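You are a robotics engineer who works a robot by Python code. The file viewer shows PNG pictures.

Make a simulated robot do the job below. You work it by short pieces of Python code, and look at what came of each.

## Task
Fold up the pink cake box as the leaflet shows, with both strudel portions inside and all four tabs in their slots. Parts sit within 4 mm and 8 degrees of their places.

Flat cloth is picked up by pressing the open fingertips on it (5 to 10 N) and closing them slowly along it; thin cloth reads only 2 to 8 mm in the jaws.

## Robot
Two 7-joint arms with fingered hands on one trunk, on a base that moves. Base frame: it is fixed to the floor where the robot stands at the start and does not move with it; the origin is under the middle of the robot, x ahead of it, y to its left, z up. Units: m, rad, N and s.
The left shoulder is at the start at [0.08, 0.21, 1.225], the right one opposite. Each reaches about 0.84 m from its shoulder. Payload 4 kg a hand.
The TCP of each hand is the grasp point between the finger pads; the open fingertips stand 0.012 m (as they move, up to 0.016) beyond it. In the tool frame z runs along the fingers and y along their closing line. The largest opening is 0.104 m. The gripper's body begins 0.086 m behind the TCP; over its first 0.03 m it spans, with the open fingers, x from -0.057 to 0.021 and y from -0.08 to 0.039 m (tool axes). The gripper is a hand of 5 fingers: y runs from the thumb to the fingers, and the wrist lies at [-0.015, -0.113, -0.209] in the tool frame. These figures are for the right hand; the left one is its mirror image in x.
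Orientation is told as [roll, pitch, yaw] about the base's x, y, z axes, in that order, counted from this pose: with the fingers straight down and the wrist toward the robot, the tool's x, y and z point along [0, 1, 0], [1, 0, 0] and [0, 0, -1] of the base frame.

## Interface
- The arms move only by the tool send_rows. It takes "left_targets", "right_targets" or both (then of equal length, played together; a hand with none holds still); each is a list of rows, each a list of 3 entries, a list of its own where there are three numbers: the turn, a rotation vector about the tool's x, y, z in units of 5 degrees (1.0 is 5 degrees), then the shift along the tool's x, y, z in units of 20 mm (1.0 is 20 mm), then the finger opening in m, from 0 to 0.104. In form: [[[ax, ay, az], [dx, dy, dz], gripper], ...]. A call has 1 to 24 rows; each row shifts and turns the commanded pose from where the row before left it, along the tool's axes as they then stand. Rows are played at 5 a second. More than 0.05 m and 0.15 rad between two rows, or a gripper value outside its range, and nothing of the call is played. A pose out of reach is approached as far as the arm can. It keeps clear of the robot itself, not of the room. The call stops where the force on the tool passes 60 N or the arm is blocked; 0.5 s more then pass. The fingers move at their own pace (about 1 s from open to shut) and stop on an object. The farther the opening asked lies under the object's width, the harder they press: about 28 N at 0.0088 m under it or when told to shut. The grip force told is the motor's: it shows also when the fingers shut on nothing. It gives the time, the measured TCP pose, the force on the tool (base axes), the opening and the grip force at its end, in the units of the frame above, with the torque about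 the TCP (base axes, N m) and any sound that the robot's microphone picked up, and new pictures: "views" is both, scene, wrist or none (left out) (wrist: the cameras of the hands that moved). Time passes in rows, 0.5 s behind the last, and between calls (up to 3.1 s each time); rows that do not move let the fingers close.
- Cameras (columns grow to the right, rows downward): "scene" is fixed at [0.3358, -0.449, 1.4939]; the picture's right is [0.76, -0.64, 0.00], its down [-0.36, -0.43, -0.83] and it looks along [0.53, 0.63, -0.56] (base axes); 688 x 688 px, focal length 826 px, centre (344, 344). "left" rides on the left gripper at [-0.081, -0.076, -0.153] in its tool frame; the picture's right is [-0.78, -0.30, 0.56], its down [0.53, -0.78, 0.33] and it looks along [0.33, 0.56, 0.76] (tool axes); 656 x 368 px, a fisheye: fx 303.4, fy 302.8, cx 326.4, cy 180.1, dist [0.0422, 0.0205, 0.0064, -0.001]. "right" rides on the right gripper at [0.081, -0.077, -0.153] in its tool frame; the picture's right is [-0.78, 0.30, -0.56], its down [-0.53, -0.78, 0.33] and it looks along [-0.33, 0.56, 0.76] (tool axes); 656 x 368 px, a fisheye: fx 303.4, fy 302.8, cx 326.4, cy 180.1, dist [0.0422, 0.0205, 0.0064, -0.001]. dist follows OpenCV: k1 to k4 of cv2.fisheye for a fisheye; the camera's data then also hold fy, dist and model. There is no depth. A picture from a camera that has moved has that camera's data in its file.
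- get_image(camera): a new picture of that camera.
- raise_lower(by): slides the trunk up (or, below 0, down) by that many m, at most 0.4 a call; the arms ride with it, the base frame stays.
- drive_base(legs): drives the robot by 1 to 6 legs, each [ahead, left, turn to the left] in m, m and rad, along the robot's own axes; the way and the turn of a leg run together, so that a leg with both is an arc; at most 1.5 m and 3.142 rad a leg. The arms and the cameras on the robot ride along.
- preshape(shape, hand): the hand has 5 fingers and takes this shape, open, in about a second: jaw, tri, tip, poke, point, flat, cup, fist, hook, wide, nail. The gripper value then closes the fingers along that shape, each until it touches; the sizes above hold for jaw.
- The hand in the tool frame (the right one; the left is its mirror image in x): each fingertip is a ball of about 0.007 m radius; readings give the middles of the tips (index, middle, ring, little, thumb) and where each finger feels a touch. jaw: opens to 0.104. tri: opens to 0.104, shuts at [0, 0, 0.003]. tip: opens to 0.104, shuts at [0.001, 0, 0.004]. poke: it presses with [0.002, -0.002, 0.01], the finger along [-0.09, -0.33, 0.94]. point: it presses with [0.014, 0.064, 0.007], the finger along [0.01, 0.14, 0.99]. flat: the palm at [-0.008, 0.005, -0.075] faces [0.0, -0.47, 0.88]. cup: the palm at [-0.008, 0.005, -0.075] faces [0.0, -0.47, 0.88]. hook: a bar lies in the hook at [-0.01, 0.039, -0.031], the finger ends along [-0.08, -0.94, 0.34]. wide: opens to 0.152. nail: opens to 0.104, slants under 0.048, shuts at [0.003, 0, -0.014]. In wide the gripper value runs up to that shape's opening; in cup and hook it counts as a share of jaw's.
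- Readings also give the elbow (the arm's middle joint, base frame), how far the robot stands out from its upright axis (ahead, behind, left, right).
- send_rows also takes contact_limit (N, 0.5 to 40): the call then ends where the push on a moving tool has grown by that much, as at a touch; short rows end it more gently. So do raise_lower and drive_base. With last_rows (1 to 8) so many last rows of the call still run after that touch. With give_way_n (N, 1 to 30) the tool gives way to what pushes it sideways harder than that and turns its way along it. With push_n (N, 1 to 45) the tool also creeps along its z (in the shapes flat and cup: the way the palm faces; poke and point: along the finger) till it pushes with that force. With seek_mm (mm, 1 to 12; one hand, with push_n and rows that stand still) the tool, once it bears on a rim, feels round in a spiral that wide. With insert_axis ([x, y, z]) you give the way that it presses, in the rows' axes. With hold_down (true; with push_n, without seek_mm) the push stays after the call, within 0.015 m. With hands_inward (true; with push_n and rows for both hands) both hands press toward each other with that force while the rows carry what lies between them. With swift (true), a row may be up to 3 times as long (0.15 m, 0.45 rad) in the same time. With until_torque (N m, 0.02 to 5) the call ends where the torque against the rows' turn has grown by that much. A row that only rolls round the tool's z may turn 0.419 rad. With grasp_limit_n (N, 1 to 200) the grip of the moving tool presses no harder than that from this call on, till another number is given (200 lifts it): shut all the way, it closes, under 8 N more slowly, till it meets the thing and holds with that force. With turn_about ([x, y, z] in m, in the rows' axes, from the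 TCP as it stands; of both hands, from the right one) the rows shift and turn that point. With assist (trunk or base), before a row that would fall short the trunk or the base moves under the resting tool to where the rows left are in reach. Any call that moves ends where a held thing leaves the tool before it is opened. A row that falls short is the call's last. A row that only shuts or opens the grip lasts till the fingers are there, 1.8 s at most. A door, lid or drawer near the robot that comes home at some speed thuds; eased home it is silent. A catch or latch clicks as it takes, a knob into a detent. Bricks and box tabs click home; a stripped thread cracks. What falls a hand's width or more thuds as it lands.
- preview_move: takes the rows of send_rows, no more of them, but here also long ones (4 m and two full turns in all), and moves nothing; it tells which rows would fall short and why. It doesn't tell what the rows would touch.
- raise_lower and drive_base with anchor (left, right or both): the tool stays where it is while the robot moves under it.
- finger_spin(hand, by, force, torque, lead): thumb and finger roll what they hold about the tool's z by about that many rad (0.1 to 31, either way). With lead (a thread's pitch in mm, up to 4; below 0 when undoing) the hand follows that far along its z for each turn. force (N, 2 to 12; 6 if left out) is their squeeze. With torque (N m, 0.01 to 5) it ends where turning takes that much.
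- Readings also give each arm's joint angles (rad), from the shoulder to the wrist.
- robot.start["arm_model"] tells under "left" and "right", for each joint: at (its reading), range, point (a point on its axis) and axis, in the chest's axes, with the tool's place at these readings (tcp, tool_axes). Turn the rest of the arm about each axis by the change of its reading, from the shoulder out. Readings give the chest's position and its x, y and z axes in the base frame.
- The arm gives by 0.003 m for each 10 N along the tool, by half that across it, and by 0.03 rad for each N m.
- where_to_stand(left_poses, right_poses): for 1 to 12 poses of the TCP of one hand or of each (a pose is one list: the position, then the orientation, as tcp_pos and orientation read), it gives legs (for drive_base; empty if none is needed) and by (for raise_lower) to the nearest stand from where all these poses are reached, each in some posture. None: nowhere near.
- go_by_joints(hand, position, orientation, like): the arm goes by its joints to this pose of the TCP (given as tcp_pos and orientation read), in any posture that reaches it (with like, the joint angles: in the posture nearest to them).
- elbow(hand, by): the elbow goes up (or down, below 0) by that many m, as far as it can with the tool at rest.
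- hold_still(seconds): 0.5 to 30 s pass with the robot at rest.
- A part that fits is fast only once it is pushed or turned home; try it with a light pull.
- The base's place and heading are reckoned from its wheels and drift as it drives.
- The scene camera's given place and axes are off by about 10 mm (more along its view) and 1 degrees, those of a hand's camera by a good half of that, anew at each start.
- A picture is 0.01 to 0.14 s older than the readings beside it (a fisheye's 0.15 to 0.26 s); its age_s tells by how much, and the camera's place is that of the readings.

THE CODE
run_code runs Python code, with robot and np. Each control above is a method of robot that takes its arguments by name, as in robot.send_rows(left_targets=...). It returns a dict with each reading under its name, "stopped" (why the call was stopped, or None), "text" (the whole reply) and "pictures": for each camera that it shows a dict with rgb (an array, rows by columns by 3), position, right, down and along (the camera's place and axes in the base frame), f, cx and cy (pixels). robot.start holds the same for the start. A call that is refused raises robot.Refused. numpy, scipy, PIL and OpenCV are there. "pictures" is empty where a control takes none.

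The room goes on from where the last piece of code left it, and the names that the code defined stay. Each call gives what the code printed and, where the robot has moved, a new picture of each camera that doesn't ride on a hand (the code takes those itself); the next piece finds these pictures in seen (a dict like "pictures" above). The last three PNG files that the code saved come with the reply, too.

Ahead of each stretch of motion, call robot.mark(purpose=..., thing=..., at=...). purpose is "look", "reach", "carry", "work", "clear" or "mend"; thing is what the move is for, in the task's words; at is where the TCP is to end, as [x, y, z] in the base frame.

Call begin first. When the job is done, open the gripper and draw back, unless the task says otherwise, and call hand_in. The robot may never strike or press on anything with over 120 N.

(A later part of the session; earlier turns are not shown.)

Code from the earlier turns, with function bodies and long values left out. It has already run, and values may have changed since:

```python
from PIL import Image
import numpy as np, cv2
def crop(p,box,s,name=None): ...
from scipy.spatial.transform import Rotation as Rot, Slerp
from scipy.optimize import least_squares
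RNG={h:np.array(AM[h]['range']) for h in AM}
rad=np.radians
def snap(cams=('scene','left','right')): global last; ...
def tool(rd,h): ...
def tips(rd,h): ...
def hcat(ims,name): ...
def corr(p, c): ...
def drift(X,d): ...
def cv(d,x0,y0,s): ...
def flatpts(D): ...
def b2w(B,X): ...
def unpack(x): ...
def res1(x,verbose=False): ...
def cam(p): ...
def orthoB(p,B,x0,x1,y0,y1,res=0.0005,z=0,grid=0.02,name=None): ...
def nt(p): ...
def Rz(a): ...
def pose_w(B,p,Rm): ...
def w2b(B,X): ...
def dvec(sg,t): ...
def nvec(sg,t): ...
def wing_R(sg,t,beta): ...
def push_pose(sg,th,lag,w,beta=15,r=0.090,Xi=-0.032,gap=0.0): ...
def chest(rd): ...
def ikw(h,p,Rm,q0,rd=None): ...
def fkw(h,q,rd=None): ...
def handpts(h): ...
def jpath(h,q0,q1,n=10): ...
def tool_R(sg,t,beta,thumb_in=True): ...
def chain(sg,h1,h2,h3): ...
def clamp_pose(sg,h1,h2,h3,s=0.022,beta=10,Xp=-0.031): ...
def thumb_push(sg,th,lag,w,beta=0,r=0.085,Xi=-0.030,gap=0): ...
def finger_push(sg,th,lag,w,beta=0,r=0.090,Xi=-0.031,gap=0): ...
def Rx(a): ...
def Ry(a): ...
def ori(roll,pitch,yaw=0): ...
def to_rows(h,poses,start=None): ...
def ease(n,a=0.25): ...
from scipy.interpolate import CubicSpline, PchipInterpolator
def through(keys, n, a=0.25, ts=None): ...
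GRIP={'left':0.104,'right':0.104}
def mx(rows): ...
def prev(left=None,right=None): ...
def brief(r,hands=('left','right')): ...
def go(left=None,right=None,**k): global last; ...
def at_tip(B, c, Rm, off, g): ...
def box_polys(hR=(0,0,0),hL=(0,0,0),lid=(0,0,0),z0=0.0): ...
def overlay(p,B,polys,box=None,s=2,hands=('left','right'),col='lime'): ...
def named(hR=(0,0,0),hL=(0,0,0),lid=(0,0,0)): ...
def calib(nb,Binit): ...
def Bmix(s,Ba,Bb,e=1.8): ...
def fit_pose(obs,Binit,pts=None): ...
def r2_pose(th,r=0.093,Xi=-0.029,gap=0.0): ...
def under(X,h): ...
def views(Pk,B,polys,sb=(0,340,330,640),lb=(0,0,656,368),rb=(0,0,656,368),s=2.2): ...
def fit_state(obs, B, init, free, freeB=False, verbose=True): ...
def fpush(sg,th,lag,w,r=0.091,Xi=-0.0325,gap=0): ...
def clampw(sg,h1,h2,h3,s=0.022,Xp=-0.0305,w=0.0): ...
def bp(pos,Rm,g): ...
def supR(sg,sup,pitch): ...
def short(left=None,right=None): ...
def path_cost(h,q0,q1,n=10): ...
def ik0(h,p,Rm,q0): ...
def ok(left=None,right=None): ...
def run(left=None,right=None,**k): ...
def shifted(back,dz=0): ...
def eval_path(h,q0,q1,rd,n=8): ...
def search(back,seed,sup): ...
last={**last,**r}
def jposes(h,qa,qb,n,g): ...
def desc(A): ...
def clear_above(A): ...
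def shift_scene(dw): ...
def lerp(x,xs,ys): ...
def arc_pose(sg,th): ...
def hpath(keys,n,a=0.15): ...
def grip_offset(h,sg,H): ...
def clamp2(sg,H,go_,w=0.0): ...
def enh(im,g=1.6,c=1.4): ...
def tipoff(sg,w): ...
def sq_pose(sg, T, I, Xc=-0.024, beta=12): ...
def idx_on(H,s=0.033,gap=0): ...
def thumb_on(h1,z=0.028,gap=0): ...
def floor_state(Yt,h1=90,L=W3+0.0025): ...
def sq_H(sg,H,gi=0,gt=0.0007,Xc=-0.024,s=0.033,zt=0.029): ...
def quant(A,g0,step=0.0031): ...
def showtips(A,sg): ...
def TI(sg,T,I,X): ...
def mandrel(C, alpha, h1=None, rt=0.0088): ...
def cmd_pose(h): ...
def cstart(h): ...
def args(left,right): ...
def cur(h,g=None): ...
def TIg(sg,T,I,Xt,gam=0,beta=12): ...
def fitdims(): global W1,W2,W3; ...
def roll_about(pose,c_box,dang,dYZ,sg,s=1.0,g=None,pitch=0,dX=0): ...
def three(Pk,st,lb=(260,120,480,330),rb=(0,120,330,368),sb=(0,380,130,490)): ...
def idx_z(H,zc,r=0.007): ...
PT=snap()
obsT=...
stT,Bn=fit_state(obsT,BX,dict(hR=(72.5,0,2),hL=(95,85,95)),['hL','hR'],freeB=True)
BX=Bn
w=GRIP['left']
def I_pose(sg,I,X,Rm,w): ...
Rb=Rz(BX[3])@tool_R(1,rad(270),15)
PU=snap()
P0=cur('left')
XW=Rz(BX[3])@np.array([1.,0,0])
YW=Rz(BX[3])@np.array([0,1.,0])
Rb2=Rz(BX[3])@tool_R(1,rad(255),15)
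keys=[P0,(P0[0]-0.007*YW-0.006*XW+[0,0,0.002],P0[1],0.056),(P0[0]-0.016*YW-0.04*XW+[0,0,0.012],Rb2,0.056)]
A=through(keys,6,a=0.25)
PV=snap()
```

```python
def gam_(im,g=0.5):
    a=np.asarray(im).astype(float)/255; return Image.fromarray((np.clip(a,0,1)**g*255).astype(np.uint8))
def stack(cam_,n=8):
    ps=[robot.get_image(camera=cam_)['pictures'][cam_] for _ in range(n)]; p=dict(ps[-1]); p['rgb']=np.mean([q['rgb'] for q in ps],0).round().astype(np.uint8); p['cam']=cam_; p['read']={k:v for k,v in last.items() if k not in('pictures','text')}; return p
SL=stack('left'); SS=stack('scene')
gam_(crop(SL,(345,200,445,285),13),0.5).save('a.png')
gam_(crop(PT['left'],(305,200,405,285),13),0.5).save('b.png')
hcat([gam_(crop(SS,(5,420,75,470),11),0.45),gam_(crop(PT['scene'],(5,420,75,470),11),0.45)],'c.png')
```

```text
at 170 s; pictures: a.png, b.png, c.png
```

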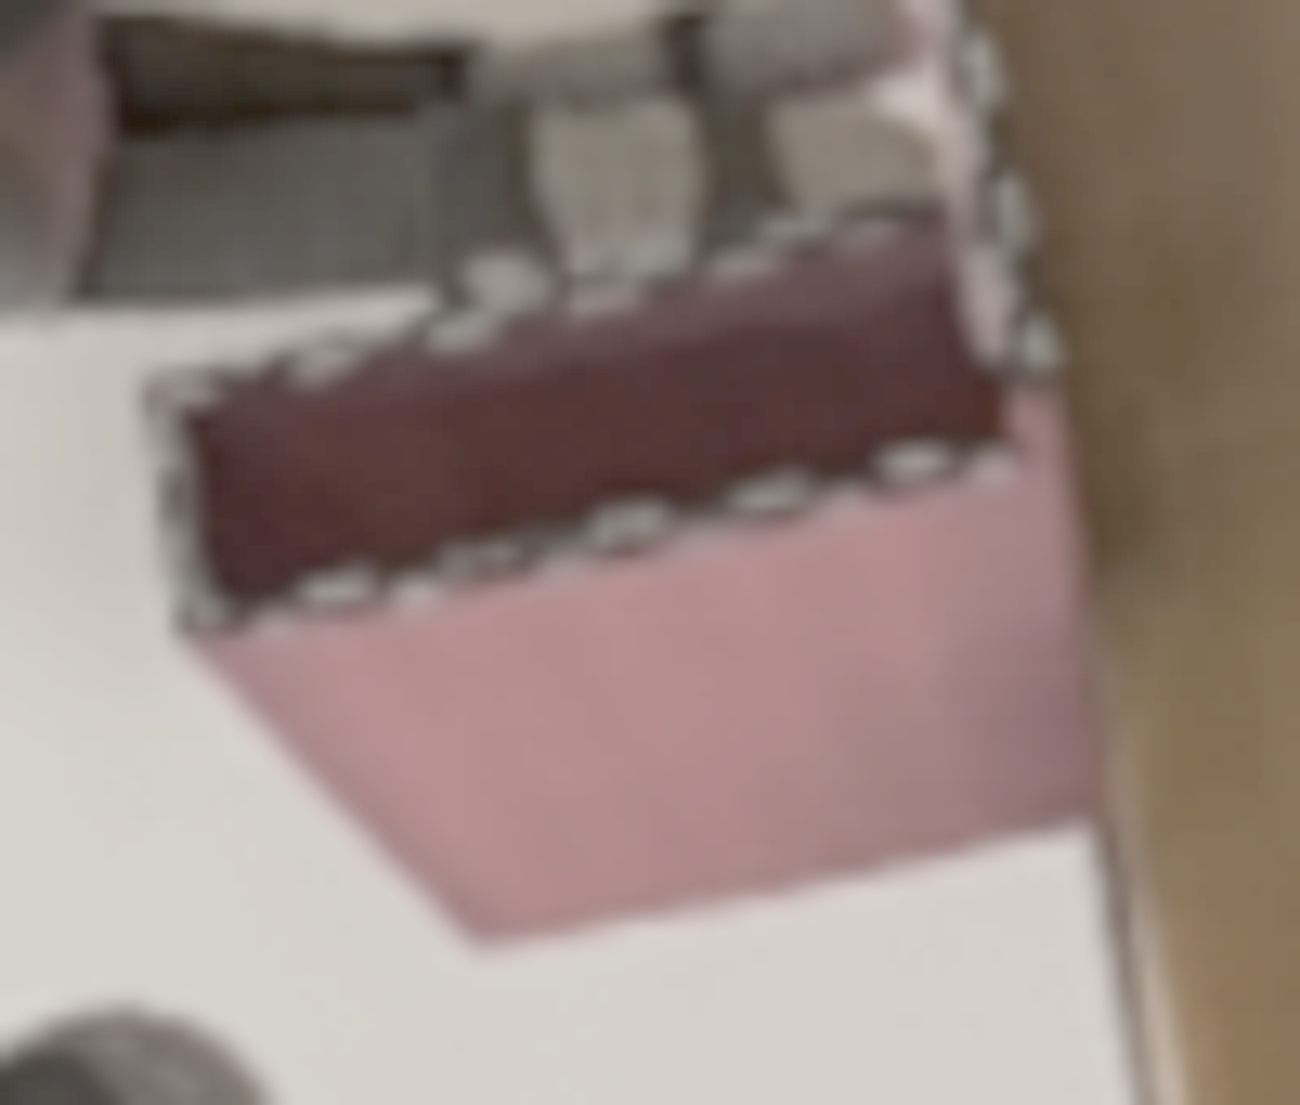

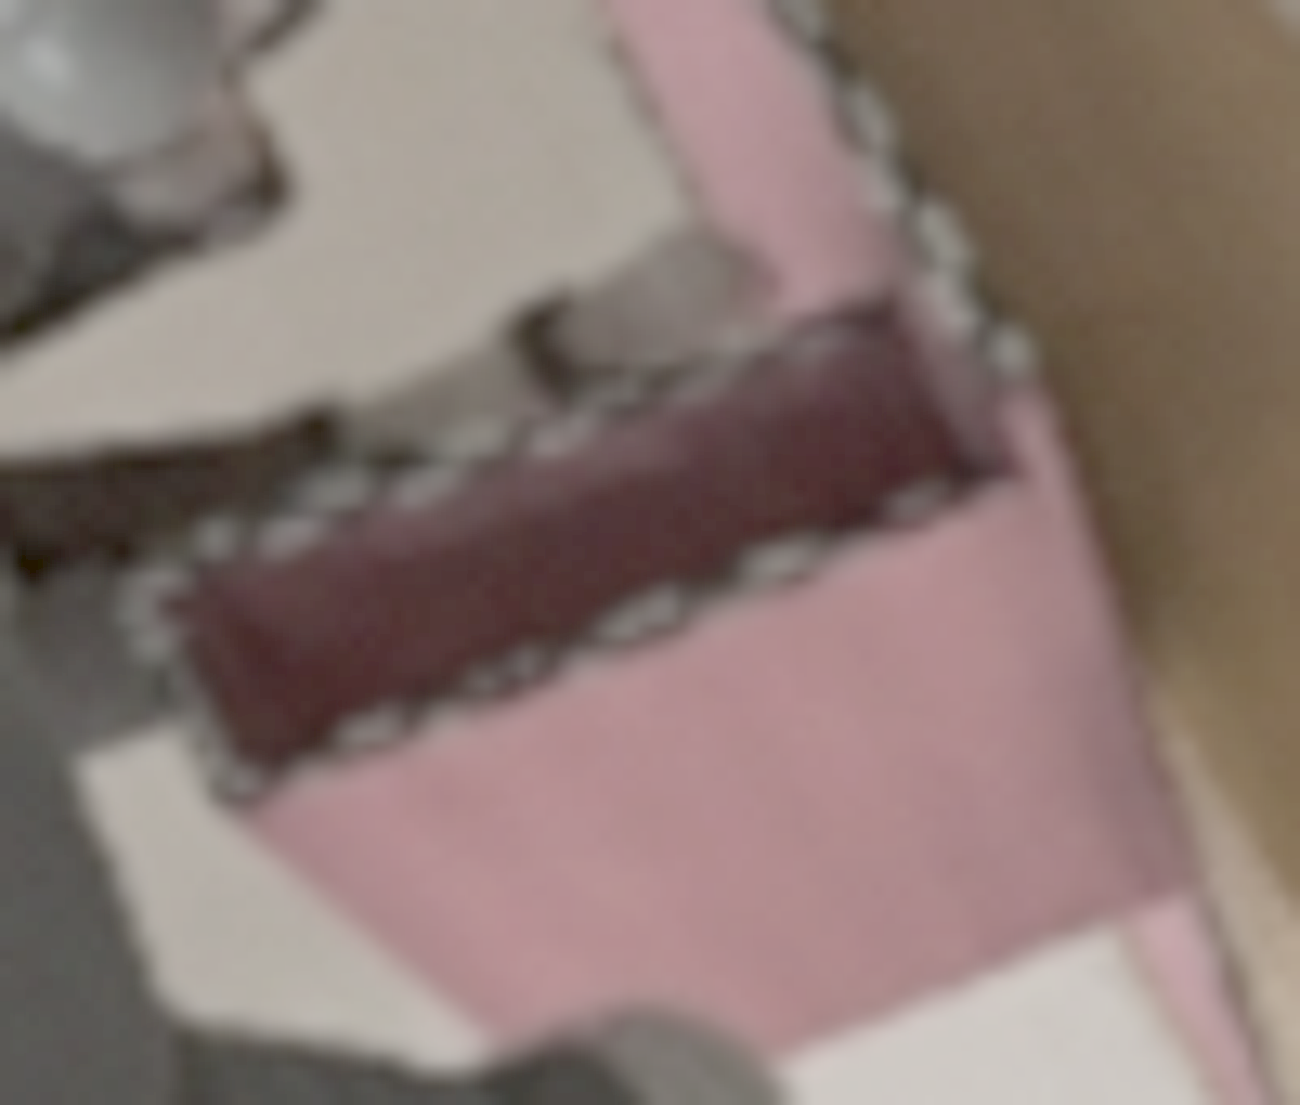

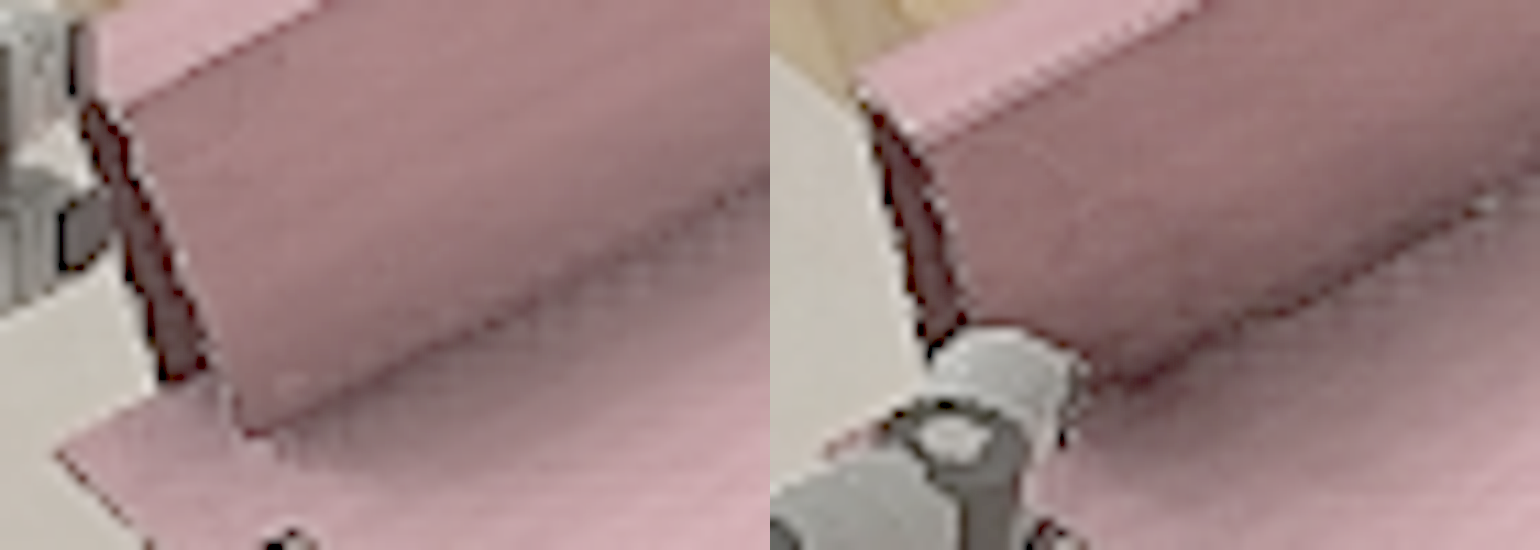

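```python
ql=np.array(last['left_joint angles']); qr=np.array(last['right_joint angles'])
print(ql,qr,nt(last['chest position']))
# right-hand poses of the wrap
q=np.array([0.7,0.15,-1.0,1.0,0.4,1.0,0.5])
def phi_of(ps,sg):
    y=Rz(-BX[3])@ps[1][:,1]; return np.degrees(np.arctan2(-sg*y[1],y[2]))
for T,I,X,g,b in [((78,35),(126,80),-60,0,12),((78,35),(92,91),-37,5,12),((77,35),(57,84),-37,8,12),((76,35),(37,52),-37,12,12),((76,36),(40,33),-37,15,14),((74,42),(46.5,18),-37,15,20),((96,28),(35,23),-57,0,18),((91.5,25),(58,12),-25,0,18)]:
    ps=TIg(-1,T,I,X,g,b); q,e,pts=ikw('right',ps[0],ps[1],q); print(round(phi_of(ps,-1)),round(ps[2],3),q.round(2),round(e,4),'elbow',nt(pts[3]).round(2),'wrist',nt(pts[5]).round(2))
hold_L=bp([0.083,0.012,0.06],ori(0,2.5),0.104)
for q0 in (ql,qr):
    q,e,pts=ikw('left',hold_L[0],hold_L[1],q0); print('L',q.round(2),round(e,4),nt(pts[3]).round(2))
qh=q
jpath('left',ql,qh)
```

```text
[ 1.407  0.337 -1.66   1.581  1.84  -0.469 -2.733] [-0.41   0.995  0.141  0.623 -0.386 -0.983  0.44 ] [-0.61550993  0.20511626  1.2251    ]
-54 0.052 [-0.37  0.29 -0.36  0.77  1.05  1.5   0.22] 0.0 elbow [-0.47  0.01  0.93] wrist [-0.26  0.18  0.8 ]
-23 0.044 [-0.15  0.22 -0.35  0.9   0.58  1.18 -0.04] 0.0 elbow [-0.49 -0.01  0.93] wrist [-0.24  0.12  0.81]
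13 0.039 [ 0.04  0.11 -0.37  1.16  0.1   0.77 -0.27] 0.0 elbow [-0.53 -0.01  0.92] wrist [-0.25  0.08  0.85]
55 0.028 [ 0.13  0.06 -0.43  1.42 -0.55  0.24 -0.31] 0.0 elbow [-0.54 -0.01  0.92] wrist [-0.25  0.07  0.92]
81 0.022 [-1.49  0.29  1.41  1.53 -2.29  0.34  0.72] 0.0 elbow [-0.55  0.08  0.94] wrist [-0.25  0.1   0.96]
117 0.022 [-1.19  1.41  2.26  1.54 -2.79  0.62 -0.82] 0.0 elbow [-0.44  0.28  1.19] wrist [-0.24  0.15  1.  ]
87 0.047 [-1.04  0.06  0.92  1.59 -2.11  0.59  0.69] 0.0 elbow [-0.55  0.01  0.93] wrist [-0.25  0.04  0.96]
97 0.021 [-0.48  0.16  0.36  1.52 -2.37  0.65  0.77] 0.0 elbow [-0.52  0.01  0.93] wrist [-0.22  0.05  0.98]
L [-0.48  1.04  0.43  0.75  2.66  1.05 -2.97] 0.0 [-0.32  0.29  1.06]
L [-0.4   1.02  0.2   0.75 -0.33 -1.08  0.25] 0.0 [-0.31  0.31  1.05]
0.0 tcp [-0.058  0.301  0.919] max n -0.045 min z 0.842 t 0.24 0.4 wrist [-0.25  0.43  0.96] elbow [-0.54  0.52  0.94]
0.1 tcp [-0.042  0.322  0.885] max n -0.031 min z 0.839 t 0.26 0.42 wrist [-0.23  0.45  0.96] elbow [-0.52  0.53  0.95]
0.2 tcp [-0.019  0.348  0.864] max n -0.006 min z 0.849 t 0.29 0.44 wrist [-0.2   0.47  0.97] elbow [-0.49  0.54  0.96]
0.3 tcp [0.008 0.372 0.857] max n 0.027 min z 0.844 t 0.31 0.45 wrist [-0.16  0.47  0.99] elbow [-0.46  0.54  0.96]
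0.4 tcp [0.037 0.389 0.861] max n 0.063 min z 0.848 t 0.33 0.46 wrist [-0.13  0.47  1.01] elbow [-0.42  0.53  0.97]
0.5 tcp [0.064 0.396 0.874] max n 0.099 min z 0.86 t 0.33 0.47 wrist [-0.1   0.45  1.04] elbow [-0.39  0.51  0.98]
0.6 tcp [0.087 0.39  0.89 ] max n 0.13 min z 0.875 t 0.32 0.46 wrist [-0.07  0.43  1.06] elbow [-0.36  0.48  0.99]
0.7 tcp [0.103 0.369 0.905] max n 0.154 min z 0.888 t 0.3 0.43 wrist [-0.05  0.4   1.09] elbow [-0.34  0.45  1.01]
0.8 tcp [0.11  0.334 0.916] max n 0.166 min z 0.898 t 0.25 0.4 wrist [-0.04  0.35  1.1 ] elbow [-0.32  0.41  1.02]
0.9 tcp [0.107 0.285 0.922] max n 0.166 min z 0.904 t 0.19 0.35 wrist [-0.03  0.3   1.12] elbow [-0.31  0.36  1.03]
1.0 tcp [0.09  0.223 0.921] max n 0.151 min z 0.908 t 0.13 0.28 wrist [-0.03  0.24  1.13] elbow [-0.31  0.31  1.05]
at 170 s; pictures: none, as the robot has not moved
```

```python
def wristpath(h,qa,qb,Ppos,S,G,end=None):
    # wrist joints linear in s, arm joints solved for the given TCP places
    qa=np.array(qa);qb=np.array(qb); c,C=chest(last); out=[];Q=[]
    p_m,R_m=cstart(h); T0,R0_,_=fkw(h,qa); dp=p_m-T0; dR=R_m@R0_.T
    for p,s,g in zip(Ppos,S,G):
        ql_=qa+(qb-qa)*s; pt=p-dp*(1-s)
        f=lambda x: np.r_[(fkw(h,np.r_[x,ql_[4:]])[0]-pt)*100,(x-ql_[:4])*0.05]
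        x=least_squares(f,ql_[:4],bounds=(RNG[h][:4,0],RNG[h][:4,1])).x; q=np.r_[x,ql_[4:]]; T,Rt,_=fkw(h,q)
        Rc=Rot.from_rotvec(Rot.from_matrix(dR).as_rotvec()*(1-s)).as_matrix()
        out.append((p,Rc@Rt,g)); Q.append(q)
    if end is not None:
        dE=Rot.from_matrix(end[1]@out[-1][1].T).as_rotvec()
        out=[(p,Rot.from_rotvec(dE*s).as_matrix()@Rm,g) for (p,Rm,g),s in zip(out,S)]
    return out,np.array(Q)
def hpts(h,g):
    m=1 if h=='right' else -1; y=g/2+0.016
    return np.array([[0,y,0.011],[0,-y,0.011],[m*0.02,y+0.008,-0.03],[-m*0.02,y+0.008,-0.03],[m*0.024,0.045,-0.086],[-m*0.058,0.04,-0.086],[-m*0.05,0.0,-0.05],[m*0.1,-0.09,-0.14],[m*0.07,-0.06,-0.14],[-m*0.058,-0.08,-0.11],[0,-0.07,-0.06]])
def report(h,A,Q=None):
    for j,(p,Rm,g) in enumerate(A):
        Hh=w2b(BX,hpts(h,g)@Rm.T+p)*1000; over=Hh[Hh[:,0]>-62]
        print(j,(w2b(BX,p)*1000).round(0),'w',round(g,3),'lowest over box/table',over[over[:,2].argmin()].round(0) if len(over) else None,'Yrange',Hh[:,1].min().round(),Hh[:,1].max().round(),Q[j].round(2) if Q is not None else '')
n=22; S=ease(n,0.2)
pl=w2b(BX,cur('left')[0]); hold_L=bp([0.083,0.010,0.035],ori(0,2.5),0.104)
qh,e,_=ikw('left',hold_L[0],hold_L[1],qr)
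PL_=b2w(BX,PchipInterpolator([0,0.3,0.55,0.8,1],np.array([pl,[-0.06,0.125,0.095],[0.0,0.12,0.115],[0.065,0.05,0.095],[0.083,0.010,0.035]]))(S))
AL,QL=wristpath('left',ql,qh,PL_,np.clip(S/0.9,0,1),np.interp(S,[0,0.4,0.8,1],[0.056,0.056,0.104,0.104]),end=hold_L)
report('left',AL,QL); print(short(left=AL))
```

```text
0 [-65.  86.  59.] w 0.056 lowest over box/table [-54. 128.  46.] Yrange 33.0 184.0 [ 1.39  0.36 -1.65  1.59  1.81 -0.48 -2.69]
1 [-65.  92.  63.] w 0.056 lowest over box/table [-54. 134.  51.] Yrange 39.0 190.0 [ 1.37  0.4  -1.62  1.61  1.74 -0.49 -2.6 ]
2 [-65. 100.  69.] w 0.056 lowest over box/table [-53. 142.  58.] Yrange 48.0 196.0 [ 1.35  0.44 -1.59  1.63  1.65 -0.52 -2.47]
3 [-64. 109.  75.] w 0.056 lowest over box/table [-53. 152.  65.] Yrange 57.0 203.0 [ 1.32  0.48 -1.56  1.67  1.53 -0.55 -2.3 ]
4 [-63. 117.  82.] w 0.056 lowest over box/table [-54. 160.  72.] Yrange 64.0 208.0 [ 1.29  0.51 -1.51  1.7   1.4  -0.58 -2.13]
5 [-62. 122.  88.] w 0.056 lowest over box/table [-54. 166.  77.] Yrange 68.0 212.0 [ 1.26  0.51 -1.46  1.73  1.27 -0.61 -1.95]
6 [-60. 125.  94.] w 0.056 lowest over box/table [-36.  91. 111.] Yrange 71.0 222.0 [ 1.04  0.09 -0.98  1.75  1.15 -0.65 -1.77]
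7 [-56. 125.  99.] w 0.056 lowest over box/table [-32.  90. 115.] Yrange 71.0 221.0 [ 0.94  0.15 -0.91  1.77  1.02 -0.68 -1.59]
8 [-45. 124. 105.] w 0.056 lowest over box/table [-53. 160.  79.] Yrange 69.0 219.0 [ 0.81  0.24 -0.83  1.76  0.89 -0.71 -1.42]
9 [-30. 123. 110.] w 0.062 lowest over box/table [-42. 162.  83.] Yrange 65.0 214.0 [ 0.67  0.31 -0.74  1.73  0.76 -0.74 -1.24]
10 [-14. 122. 114.] w 0.068 lowest over box/table [-30. 161.  86.] Yrange 61.0 209.0 [ 0.53  0.38 -0.64  1.69  0.63 -0.78 -1.06]
11 [  1. 120. 115.] w 0.074 lowest over box/table [-22. 159.  85.] Yrange 59.0 204.0 [ 0.4   0.43 -0.54  1.65  0.51 -0.81 -0.88]
12 [ 16. 112. 114.] w 0.081 lowest over box/table [-14. 150.  82.] Yrange 51.0 193.0 [ 0.26  0.48 -0.43  1.59  0.38 -0.84 -0.71]
13 [ 32.  97. 110.] w 0.087 lowest over box/table [ -5. 132.  78.] Yrange 38.0 175.0 [ 0.12  0.54 -0.33  1.5   0.25 -0.87 -0.53]
14 [ 47.  78. 105.] w 0.093 lowest over box/table [  2. 109.  72.] Yrange 17.0 153.0 [-0.02  0.61 -0.23  1.41  0.12 -0.91 -0.35]
15 [59. 59. 99.] w 0.1 lowest over box/table [ 7. 84. 66.] Yrange -15.0 131.0 [-0.15  0.67 -0.12  1.3  -0.01 -0.94 -0.17]
16 [67. 46. 92.] w 0.104 lowest over box/table [ 8. 61. 60.] Yrange -41.0 113.0 [-0.27  0.73  0.    1.2  -0.13 -0.97  0.  ]
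17 [74. 34. 80.] w 0.104 lowest over box/table [11. 37. 53.] Yrange -62.0 95.0 [-0.36  0.81  0.13  1.09 -0.26 -1.    0.18]
18 [79. 24. 64.] w 0.104 lowest over box/table [14. 22. 42.] Yrange -76.0 85.0 [-0.4   0.88  0.19  0.95 -0.33 -1.02  0.28]
19 [82. 17. 51.] w 0.104 lowest over box/table [15. 16. 32.] Yrange -83.0 77.0 [-0.4   0.93  0.19  0.84 -0.33 -1.02  0.28]
20 [83. 12. 41.] w 0.104 lowest over box/table [16. 12. 25.] Yrange -87.0 71.0 [-0.39  0.97  0.19  0.76 -0.33 -1.02  0.28]
21 [83. 10. 35.] w 0.104 lowest over box/table [16. 10. 21.] Yrange -90.0 68.0 [-0.39  0.99  0.19  0.7  -0.33 -1.02  0.28]
(['left hand would fall short: row 19, 20, 21, 22 (row 19: the arm would meet the other arm; short by 0.005 m and 0.035 rad; the last pose is in reach with the trunk moved by -0.05 m; with assist the robot looks for a place from which the rows are in reach)'], {'left_targets': (np.float64(0.0248), np.float64(0.532))})
at 172 s; pictures: scene
```

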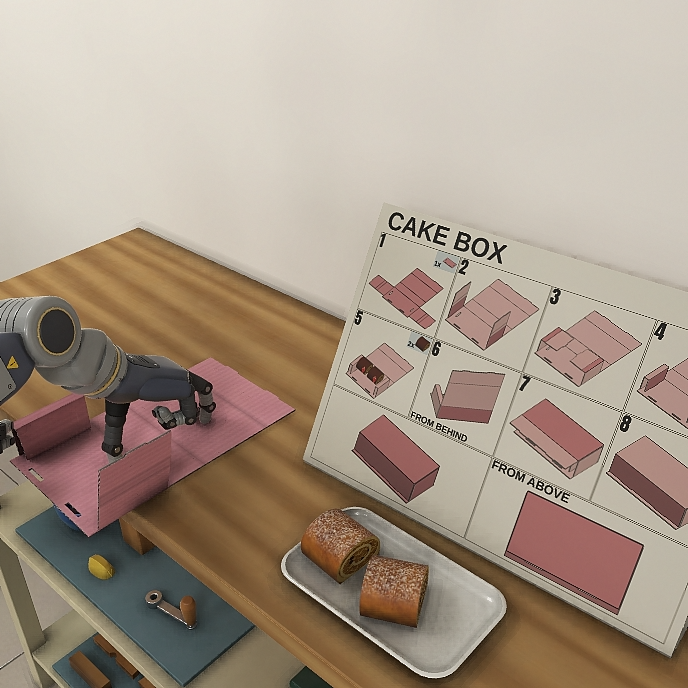

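```python
def wristpath(h,qa,qb,Ppos,S,G,end=None,pull=0.15):
    qa=np.array(qa);qb=np.array(qb); out=[];Q=[]
    p_m,R_m=cstart(h); T0,R0_,_=fkw(h,qa); dp=p_m-T0; dR=R_m@R0_.T; xp=qa[:4].copy(); lp=qa[:4].copy()
    for p,s,g in zip(Ppos,S,G):
        ql_=qa+(qb-qa)*s; pt=p-dp*(1-s); ref=ql_[:4]+(xp-lp)*(1-pull); ref=np.clip(ref,RNG[h][:4,0]+1e-3,RNG[h][:4,1]-1e-3)
        f=lambda x: np.r_[(fkw(h,np.r_[x,ql_[4:]])[0]-pt)*100,(x-ref)*0.3]
        x=least_squares(f,ref,bounds=(RNG[h][:4,0],RNG[h][:4,1])).x; q=np.r_[x,ql_[4:]]; T,Rt,_=fkw(h,q); xp=x; lp=ql_[:4]
        Rc=Rot.from_rotvec(Rot.from_matrix(dR).as_rotvec()*(1-s)).as_matrix()
        out.append((p,Rc@Rt,g)); Q.append(q)
    if end is not None:
        dE=Rot.from_matrix(end[1]@out[-1][1].T).as_rotvec()
        out=[(p,Rot.from_rotvec(dE*s).as_matrix()@Rm,g) for (p,Rm,g),s in zip(out,S)]
    return out,np.array(Q)
n=24; S=ease(n,0.15)
PL_=b2w(BX,PchipInterpolator([0,0.33,0.6,0.82,1],np.array([pl,[-0.05,0.125,0.095],[0.01,0.12,0.112],[0.068,0.05,0.095],[0.083,0.010,0.035]]))(S))
AL,QL=wristpath('left',ql,qh,PL_,np.clip(S/0.92,0,1),np.interp(S,[0,0.4,0.8,1],[0.056,0.056,0.104,0.104]),end=hold_L)
entryR=TIg(-1,(78,35),(127,80),-62,0,12)
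qe,e,_=ikw('right',entryR[0],entryR[1],np.array([0.3,0.15,-0.8,1.0,0.9,1.4,0.5])); print(qe.round(2),e)
pr=w2b(BX,cur('right')[0])
PR_=b2w(BX,PchipInterpolator([0,0.16,0.42,0.72,1],np.array([pr,[0.078,-0.016,0.07],[-0.01,-0.04,0.125],[-0.075,-0.075,0.10],w2b(BX,entryR[0])]))(S))
AR,QR=wristpath('right',qr,qe,PR_,np.clip((S-0.05)/0.95,0,1),np.interp(S,[0,0.15,0.5,1],[0.104,0.104,entryR[2],entryR[2]]),end=entryR)
report('right',AR,QR); print(short(left=AL,right=AR))
```

```text
[-0.39  0.29 -0.32  0.78  1.04  1.5   0.22] 4.176942728681553e-16
0 [ 80. -15.  12.] w 0.104 lowest over box/table [ 13. -15.  -3.] Yrange -74.0 83.0 [-0.42  0.97  0.14  0.68 -0.39 -0.98  0.44]
1 [ 80. -15.  25.] w 0.104 lowest over box/table [ 14. -14.   6.] Yrange -76.0 82.0 [-0.42  0.93  0.14  0.77 -0.39 -0.98  0.44]
2 [ 80. -15.  42.] w 0.104 lowest over box/table [ 16. -14.  15.] Yrange -84.0 71.0 [-0.42  0.82  0.14  0.95 -0.34 -0.91  0.43]
3 [ 79. -16.  59.] w 0.104 lowest over box/table [ 19. -14.  25.] Yrange -93.0 56.0 [-0.41  0.72  0.12  1.09 -0.27 -0.78  0.42]
4 [ 77. -16.  74.] w 0.101 lowest over box/table [ 23. -12.  34.] Yrange -100.0 44.0 [-0.39  0.64  0.11  1.17 -0.2  -0.66  0.41]
5 [ 68. -19.  87.] w 0.094 lowest over box/table [ 21. -13.  44.] Yrange -107.0 31.0 [-0.37  0.55  0.1   1.26 -0.13 -0.54  0.4 ]
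6 [ 52. -23. 101.] w 0.087 lowest over box/table [ 12. -14.  56.] Yrange -114.0 18.0 [-0.35  0.45  0.09  1.35 -0.06 -0.42  0.39]
7 [ 32. -28. 112.] w 0.08 lowest over box/table [ -2. -17.  67.] Yrange -123.0 6.0 [-0.34  0.35  0.07  1.44  0.01 -0.3   0.38]
8 [ 11. -33. 121.] w 0.073 lowest over box/table [-17. -20.  77.] Yrange -132.0 -5.0 [-0.33  0.26  0.06  1.5   0.08 -0.17  0.37]
9 [ -6. -39. 125.] w 0.066 lowest over box/table [-29. -22.  83.] Yrange -141.0 -14.0 [-0.31  0.19  0.05  1.53  0.15 -0.05  0.36]
10 [-19. -44. 125.] w 0.059 lowest over box/table [-38. -25.  86.] Yrange -148.0 -21.0 [-0.31  0.13  0.03  1.53  0.22  0.07  0.35]
11 [-33. -49. 122.] w 0.053 lowest over box/table [-48. -28.  87.] Yrange -155.0 -26.0 [-0.3   0.08  0.01  1.52  0.29  0.19  0.34]
12 [-46. -54. 119.] w 0.053 lowest over box/table [-60. -31.  85.] Yrange -162.0 -30.0 [-0.3   0.04 -0.01  1.51  0.36  0.31  0.33]
13 [-58. -60. 114.] w 0.053 lowest over box/table [ -50. -114.  143.] Yrange -167.0 -32.0 [-0.31 -0.   -0.04  1.49  0.43  0.44  0.32]
14 [-68. -66. 109.] w 0.053 lowest over box/table [-39. -82. 138.] Yrange -172.0 -33.0 [-0.31 -0.02 -0.06  1.45  0.5   0.56  0.31]
15 [-74. -71. 104.] w 0.053 lowest over box/table [-47. -91. 132.] Yrange -176.0 -32.0 [-0.32 -0.02 -0.09  1.4   0.57  0.68  0.3 ]
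16 [-75. -77.  98.] w 0.053 lowest over box/table [-50. -99. 126.] Yrange -178.0 -30.0 [-0.32 -0.01 -0.12  1.34  0.64  0.8   0.29]
17 [-75. -82.  92.] w 0.053 lowest over box/table [ -52. -107.  119.] Yrange -180.0 -25.0 [-0.33  0.02 -0.16  1.27  0.71  0.93  0.27]
18 [-74. -87.  86.] w 0.053 lowest over box/table [ -53. -115.  112.] Yrange -181.0 -20.0 [-0.34  0.06 -0.19  1.19  0.78  1.05  0.26]
19 [-73. -92.  78.] w 0.053 lowest over box/table [ -55. -122.  104.] Yrange -181.0 -14.0 [-0.36  0.11 -0.22  1.1   0.85  1.17  0.25]
20 [-71. -97.  69.] w 0.053 lowest over box/table [ -55. -129.   95.] Yrange -181.0 -7.0 [-0.37  0.16 -0.26  1.    0.92  1.29  0.24]
21 [ -68. -101.   62.] w 0.053 lowest over box/table [-60. -64.  40.] Yrange -181.0 0.0 [-0.38  0.22 -0.29  0.9   0.98  1.39  0.23]
22 [ -65. -104.   57.] w 0.053 lowest over box/table [-56. -68.  34.] Yrange -181.0 5.0 [-0.39  0.26 -0.31  0.83  1.02  1.46  0.23]
23 [ -64. -106.   54.] w 0.053 lowest over box/table [-53. -70.  31.] Yrange -181.0 8.0 [-0.39  0.29 -0.32  0.78  1.04  1.5   0.22]
(['every row is in reach'], {'left_targets': (np.float64(0.0237), np.float64(0.173)), 'right_targets': (np.float64(0.0238), np.float64(0.162))})
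at 174 s; pictures: scene
```

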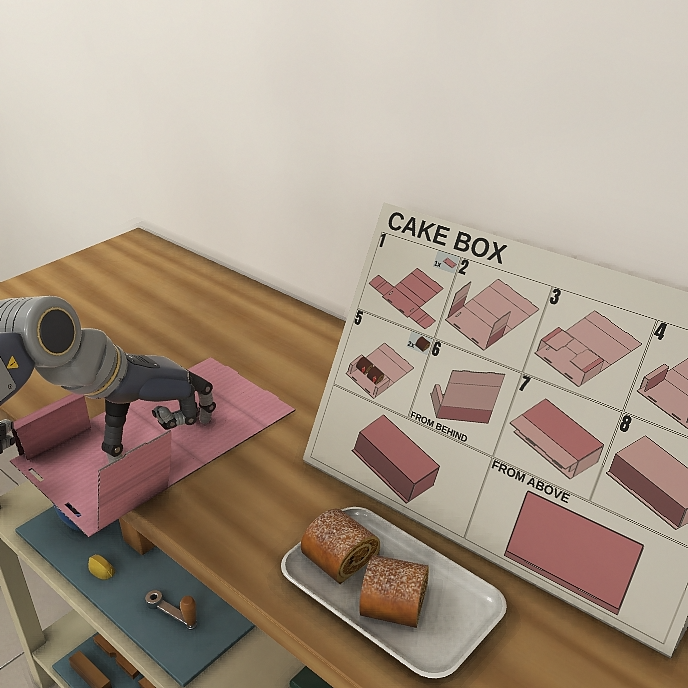

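```python
def blend(A,h,end,S,lam):
    R0_=cstart(h)[1]; sl=Slerp([0,1],Rot.from_matrix([R0_,end[1]]))(np.clip(S,0,1))
    return [(p,(Rot.from_rotvec(lam*(Rot.from_matrix(Rm)*r.inv()).as_rotvec())*r).as_matrix(),g) for (p,Rm,g),r in zip(A,sl)]
def follow(h,A,q0):
    q=np.array(q0);Q=[]
    for p,Rm,g in A: q,e,_=ik0(h,p,Rm,q); Q.append(q)
    return np.array(Q)
for lam in (0,0.3,0.5,0.7):
    L2_=blend(AL,'left',hold_L,S/0.92,lam); R2_=blend(AR,'right',entryR,(S-0.05)/0.95,lam)
    print(lam,follow('left',L2_,ql)[-1].round(2),follow('right',R2_,qr)[-1].round(2),short(left=L2_,right=R2_))
    # branch test: roll the left tool both ways at the end
    for a in (0.6,-0.6):
        Lx=L2_[1::2]+[(L2_[-1][0],L2_[-1][1]@Rz(a),0.104)]; Rx_=R2_[1::2]+[R2_[-1]]
        print('   roll',a,short(left=Lx,right=Rx_)[0])
```

```text
0 [-0.13  1.63 -2.56  0.71  1.8  -0.53  1.01] [ 0.06  0.44 -1.28  0.8  -1.57 -1.71  3.  ] (['right hand would fall short: row 21, 22, 23 (row 21: joint 7 at its end (1 is at the shoulder); short by 0.005 m and 0.052 rad; another posture of the arm reaches the last pose; with assist the robot looks for a place from which the rows are in reach)'], {'left_targets': (np.float64(0.0237), np.float64(0.091)), 'right_targets': (np.float64(0.0238), np.float64(0.091))})
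   roll 0.6 ['right hand would fall short: row 11, 12, 13 (row 11: joint 7 at its end (1 is at the shoulder); short by 0.014 m and 0.14 rad; another posture of the arm reaches the last pose; with assist the robot looks for a place from which the rows are in reach)']
   roll -0.6 ['right hand would fall short: row 11, 12, 13 (row 11: joint 7 at its end (1 is at the shoulder); short by 0.014 m and 0.14 rad; another posture of the arm reaches the last pose; with assist the robot looks for a place from which the rows are in reach)']
0.3 [-0.13  1.63 -2.56  0.71  1.8  -0.53  1.01] [ 0.06  0.44 -1.28  0.8  -1.57 -1.71  3.  ] (['right hand would fall short: row 20, 21, 22, 23, 24 (row 20: joint 7 at its end (1 is at the shoulder); short by 0.003 m and 0.035 rad; another posture of the arm reaches the last pose; with assist the robot looks for a place from which the rows are in reach)'], {'left_targets': (np.float64(0.0237), np.float64(0.115)), 'right_targets': (np.float64(0.0238), np.float64(0.11))})
   roll 0.6 ['right hand would fall short: row 11, 12, 13 (row 11: joint 7 at its end (1 is at the shoulder); short by 0.022 m and 0.175 rad; another posture of the arm reaches the last pose; with assist the robot looks for a place from which the rows are in reach)']
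   roll -0.6 ['right hand would fall short: row 11, 12, 13 (row 11: joint 7 at its end (1 is at the shoulder); short by 0.022 m and 0.175 rad; another posture of the arm reaches the last pose; with assist the robot looks for a place from which the rows are in reach)']
0.5 [-0.13  1.64 -2.56  0.71  1.8  -0.53  1.01] [ 0.06  0.44 -1.28  0.8  -1.57 -1.71  3.  ] (['right hand would fall short: row 18, 19, 20, 21, 22, 23 (row 18: joint 7 at its end (1 is at the shoulder); short by 0.007 m and 0.07 rad; another posture of the arm reaches the last pose; with assist the robot looks for a place from which the rows are in reach)'], {'left_targets': (np.float64(0.0237), np.float64(0.131)), 'right_targets': (np.float64(0.0238), np.float64(0.124))})
   roll 0.6 ['right hand would fall short: row 9, 10, 11, 12, 13 (row 9: joint 7 at its end (1 is at the shoulder); short by 0.007 m and 0.07 rad; another posture of the arm reaches the last pose; with assist the robot looks for a place from which the rows are in reach)']
   roll -0.6 ['right hand would fall short: row 9, 10, 11, 12, 13 (row 9: joint 7 at its end (1 is at the shoulder); short by 0.007 m and 0.07 rad; another posture of the arm reaches the last pose; with assist the robot looks for a place from which the rows are in reach)']
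0.7 [-0.36  0.99  0.11  0.71  2.86  1.03 -2.84] [ 0.06  0.44 -1.28  0.8  -1.57 -1.71  3.  ] (['every row is in reach'], {'left_targets': (np.float64(0.0237), np.float64(0.148)), 'right_targets': (np.float64(0.0238), np.float64(0.139))})
   roll 0.6 ['every row is in reach']
   roll -0.6 ['every row is in reach']
at 179 s; pictures: scene
```

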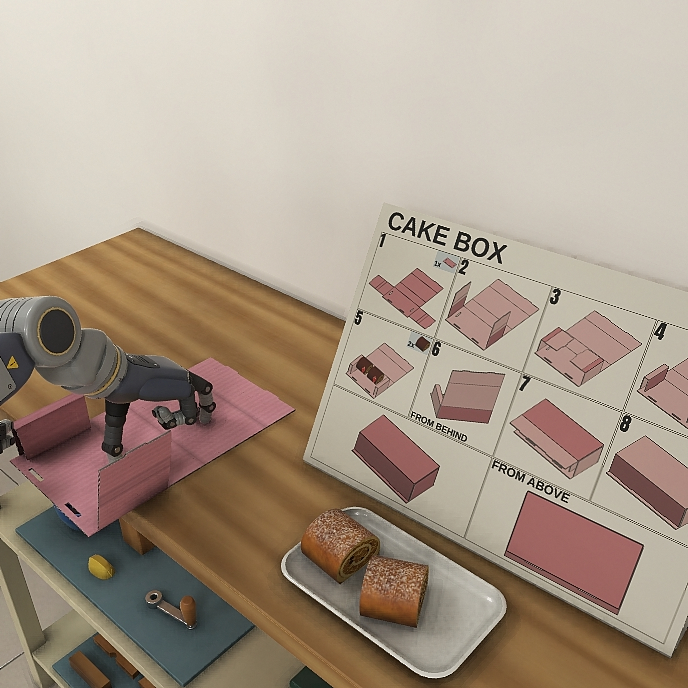

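```python
n=24; S=ease(n,0.12)
hold_L=bp([0.083,0.015,0.035],ori(0,2.5),0.104)
PL_=b2w(BX,PchipInterpolator([0,0.33,0.6,0.82,1],np.array([pl,[-0.05,0.12,0.095],[0.01,0.115,0.112],[0.068,0.05,0.095],[0.083,0.015,0.035]]))(S))
AL,QL=wristpath('left',ql,qh,PL_,np.clip(S/0.94,0,1),np.interp(S,[0,0.4,0.8,1],[0.056,0.056,0.104,0.104]),end=hold_L)
PR_=b2w(BX,PchipInterpolator([0,0.16,0.42,0.72,1],np.array([pr,[0.078,-0.016,0.07],[-0.01,-0.04,0.125],[-0.078,-0.075,0.10],w2b(BX,entryR[0])]))(S))
AR,QR=wristpath('right',qr,qe,PR_,np.clip((S-0.04)/0.96,0,1),np.interp(S,[0,0.15,0.5,1],[0.104,0.104,entryR[2],entryR[2]]),end=entryR)
L2_=blend(AL,'left',hold_L,S/0.94,0.75); R2_=blend(AR,'right',entryR,(S-0.04)/0.96,0.87)
def boxcloud(st):
    pts=[]
    for k,P_ in box_polys(**st).items():
        if k[0] in 'osi' and len(k)==2 or k in('base','back','lid','flap'):
            u=np.linspace(0,1,15)[:,None,None]; v=np.linspace(0,1,15)[None,:,None]
            pts.append(((P_[0]*(1-u)+P_[1]*u)*(1-v)+(P_[3]*(1-u)+P_[2]*u)*v).reshape(-1,3))
    return np.vstack(pts)
from scipy.spatial import cKDTree
tree=cKDTree(boxcloud(dict(hR=(72.5,0,2),hL=(90,90,90))))
def clr(h,A,tree):
    return [int(tree.query(w2b(BX,hpts(h,g)@Rm.T+p))[0].min()*1000) for p,Rm,g in A]
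print(clr('left',L2_,tree)); print(clr('right',R2_,tree)); print(short(left=L2_,right=R2_))
WR=[TIg(-1,T,I,X,g,b) for T,I,X,g,b in [((78,35),(120,84),-38,0,12),((78,35),(92,91),-37,4,12),((77,35),(57,84),-37,8,12),((76,35),(37,52),-37,12,12),((76,36),(40,33),-37,15,14),((74,42),(46.5,18),-37,15,20),((96,28),(35,23),-57,0,18),((91.5,25),(58,12),-25,0,18)]]
hl=bp([0.083,0.015,0.011],ori(0,2.5),0.104)
print(short(left=L2_[1::2]+[hl]*8,right=R2_[1::2]+WR)[0])
```

```text
[37, 35, 35, 36, 40, 44, 48, 53, 57, 62, 67, 71, 75, 77, 74, 59, 41, 25, 20, 21, 34, 36, 26, 21]
[4, 8, 17, 27, 25, 20, 30, 32, 30, 26, 19, 20, 31, 45, 44, 41, 33, 26, 20, 18, 20, 26, 29, 25]
(['every row is in reach'], {'left_targets': (np.float64(0.022), np.float64(0.144)), 'right_targets': (np.float64(0.0231), np.float64(0.171))})
['every row is in reach']
at 181 s; pictures: scene
```

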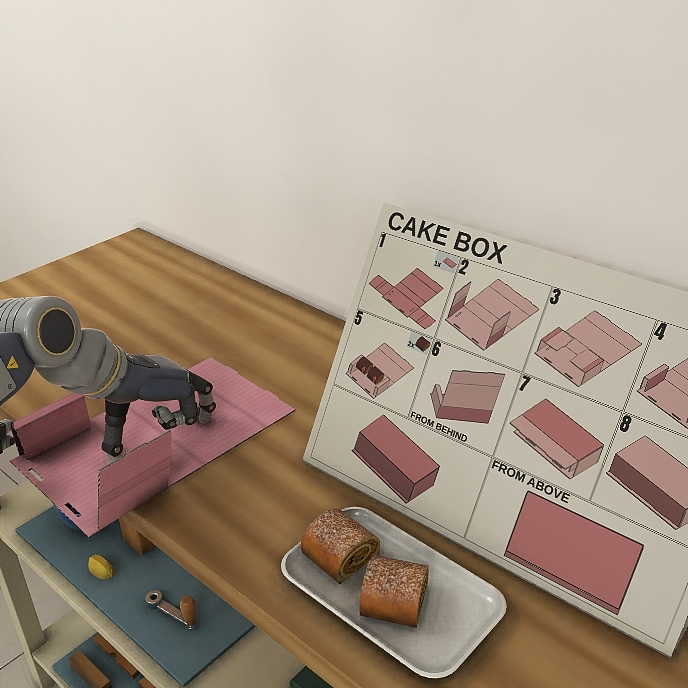

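```python
def rowrot(h,A): return np.array([np.linalg.norm(r[0])*rad(5) for r in to_rows(h,A,cstart(h))]).round(3)
print(rowrot('right',R2_)); print(QR[:,:4].round(2)[::3])
def even(h,A,first=0):
    # re-time the orientations so that no row turns much more than the others
    Rr=Rot.from_matrix([cstart(h)[1]]+[a[1] for a in A]); d=np.r_[0,np.cumsum([(Rr[i].inv()*Rr[i+1]).magnitude()+1e-6 for i in range(len(A))])]
    st=np.diff(d); cap=0.143
    for _ in range(200):
        ex=np.clip(st-cap,0,None)
        if ex.max()<1e-4: break
        st=st-ex; add=np.zeros_like(st); add[1:]+=ex[:-1]/2; add[:-1]+=ex[1:]/2; add[-1]+=ex[-1]/2; add[0]+=ex[0]/2; st=st+add
    s=np.clip(np.cumsum(st),0,d[-1]); RR=Slerp(d,Rr)(s).as_matrix()
    return [(a[0],r,a[2]) for a,r in zip(A,RR)]
R3_=even('right',R2_); print(rowrot('right',R3_)); print(clr('right',R3_,tree)); print(short(left=L2_,right=R3_))
print(short(left=L2_[1::2]+[hl]*8,right=R3_[1::2]+WR)[0])
ft=np.array(last['right_fingertips'])
for p,Rm,g in R3_[:4]: print((w2b(BX,ft[[0,1,4]]@Rm.T+p)*1000).round(1).tolist())
print((w2b(BX,tips(last,'right'))*1000).round(1)[[0,1,4]].tolist())
```

```text
[0.028 0.064 0.171 0.137 0.121 0.119 0.114 0.107 0.099 0.09  0.084 0.082
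 0.081 0.08  0.079 0.079 0.08  0.078 0.076 0.074 0.073 0.073 0.051 0.026]
[[-0.42  0.97  0.14  0.68]
 [-0.4   0.69  0.12  1.12]
 [-0.35  0.44  0.08  1.36]
 [-0.31  0.18  0.04  1.52]
 [-0.3   0.03 -0.01  1.51]
 [-0.32 -0.03 -0.09  1.41]
 [-0.34  0.05 -0.19  1.21]
 [-0.38  0.21 -0.29  0.92]]
[0.028 0.081 0.143 0.143 0.126 0.119 0.114 0.107 0.099 0.09  0.084 0.082
 0.081 0.08  0.079 0.079 0.08  0.078 0.076 0.074 0.073 0.073 0.051 0.026]
[4, 7, 18, 27, 25, 20, 30, 32, 30, 26, 19, 20, 31, 45, 44, 41, 33, 26, 20, 18, 20, 26, 29, 25]
(['every row is in reach'], {'left_targets': (np.float64(0.022), np.float64(0.144)), 'right_targets': (np.float64(0.0231), np.float64(0.143))})
['every row is in reach']
[[137.8, -6.8, 12.2], [139.4, -25.0, 12.0], [22.4, -14.0, 8.8]]
[[137.5, -6.8, 30.7], [139.2, -25.0, 29.9], [22.7, -13.9, 18.5]]
[[135.8, -6.8, 57.5], [138.0, -24.8, 55.6], [23.5, -14.2, 30.9]]
[[133.0, -7.4, 81.3], [135.7, -25.2, 78.3], [24.8, -14.1, 41.1]]
[[139.6, -6.3, 7.5], [141.2, -24.5, 7.3], [24.2, -13.7, 7.2]]
at 183 s; pictures: scene
```

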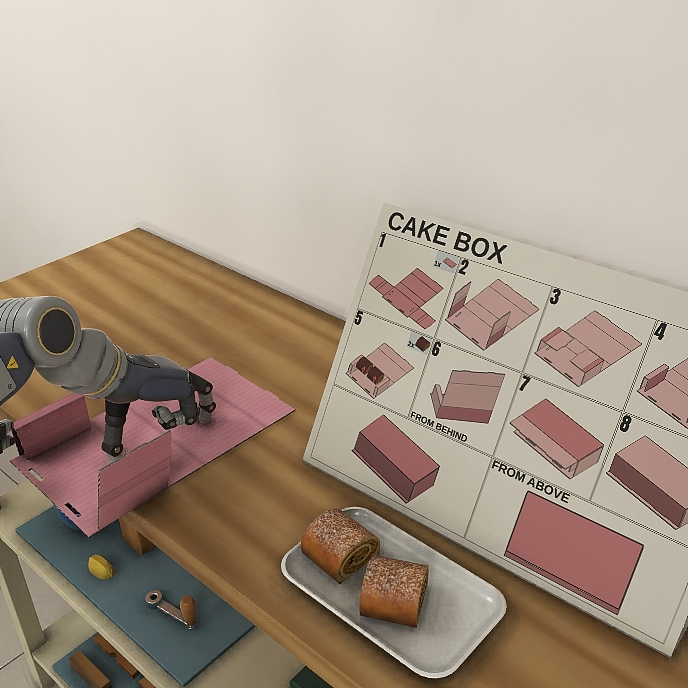

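```python
robot.mark(purpose='reach',thing='right wing of the cake box (left hand: its floor)',at=entryR[0].tolist())
r=run(left=L2_,right=R3_)
print((w2b(BX,tips(last,'left'))*1000).round(1)[[0,1,4]].tolist(),(w2b(BX,tips(last,'right'))*1000).round(1)[[0,1,4]].tolist())
PW=snap(); views(PW,BX,box_polys(hR=(72.5,0,2),hL=(90,90,90)))
```

```text
left miss mm [-0.1 -0.8 -0. ] deg [-0.1  0.3  0.1]
  right miss mm [-1.6  1.3 -2.8] deg [ 0.1 -0.6 -0.1]
t 190.6 stopped: None
  left nt [0.09   0.2256 0.8964] F [0.5, -0.2, -0.4] T [-0.01, -0.01, 0.0] w 0.104 grip 0.1 q [-0.108, 1.026, -0.597, 0.744, 0.171, -1.059, 0.541]
  right nt [-0.0626  0.1128  0.9125] F [-0.5, -0.2, 0.1] T [-0.01, 0.01, 0.01] w 0.0525 grip 0.1 q [-1.134, 0.382, 1.011, 0.763, 0.375, 1.361, 0.431]
  > left joints allow a turn about the tool's z of: [1.047, -0.698]
  > right joints allow a turn about the tool's z of: [2.094, -3.491]
[[141.7, 6.0, 34.4], [140.5, 22.1, 33.7], [23.1, 12.5, 31.1]] [[-63.3, -125.4, 78.1], [-59.3, -137.1, 64.1], [-62.2, -76.6, 31.3]]
at 191 s; pictures: scene, a.png, b.png, c.png
```

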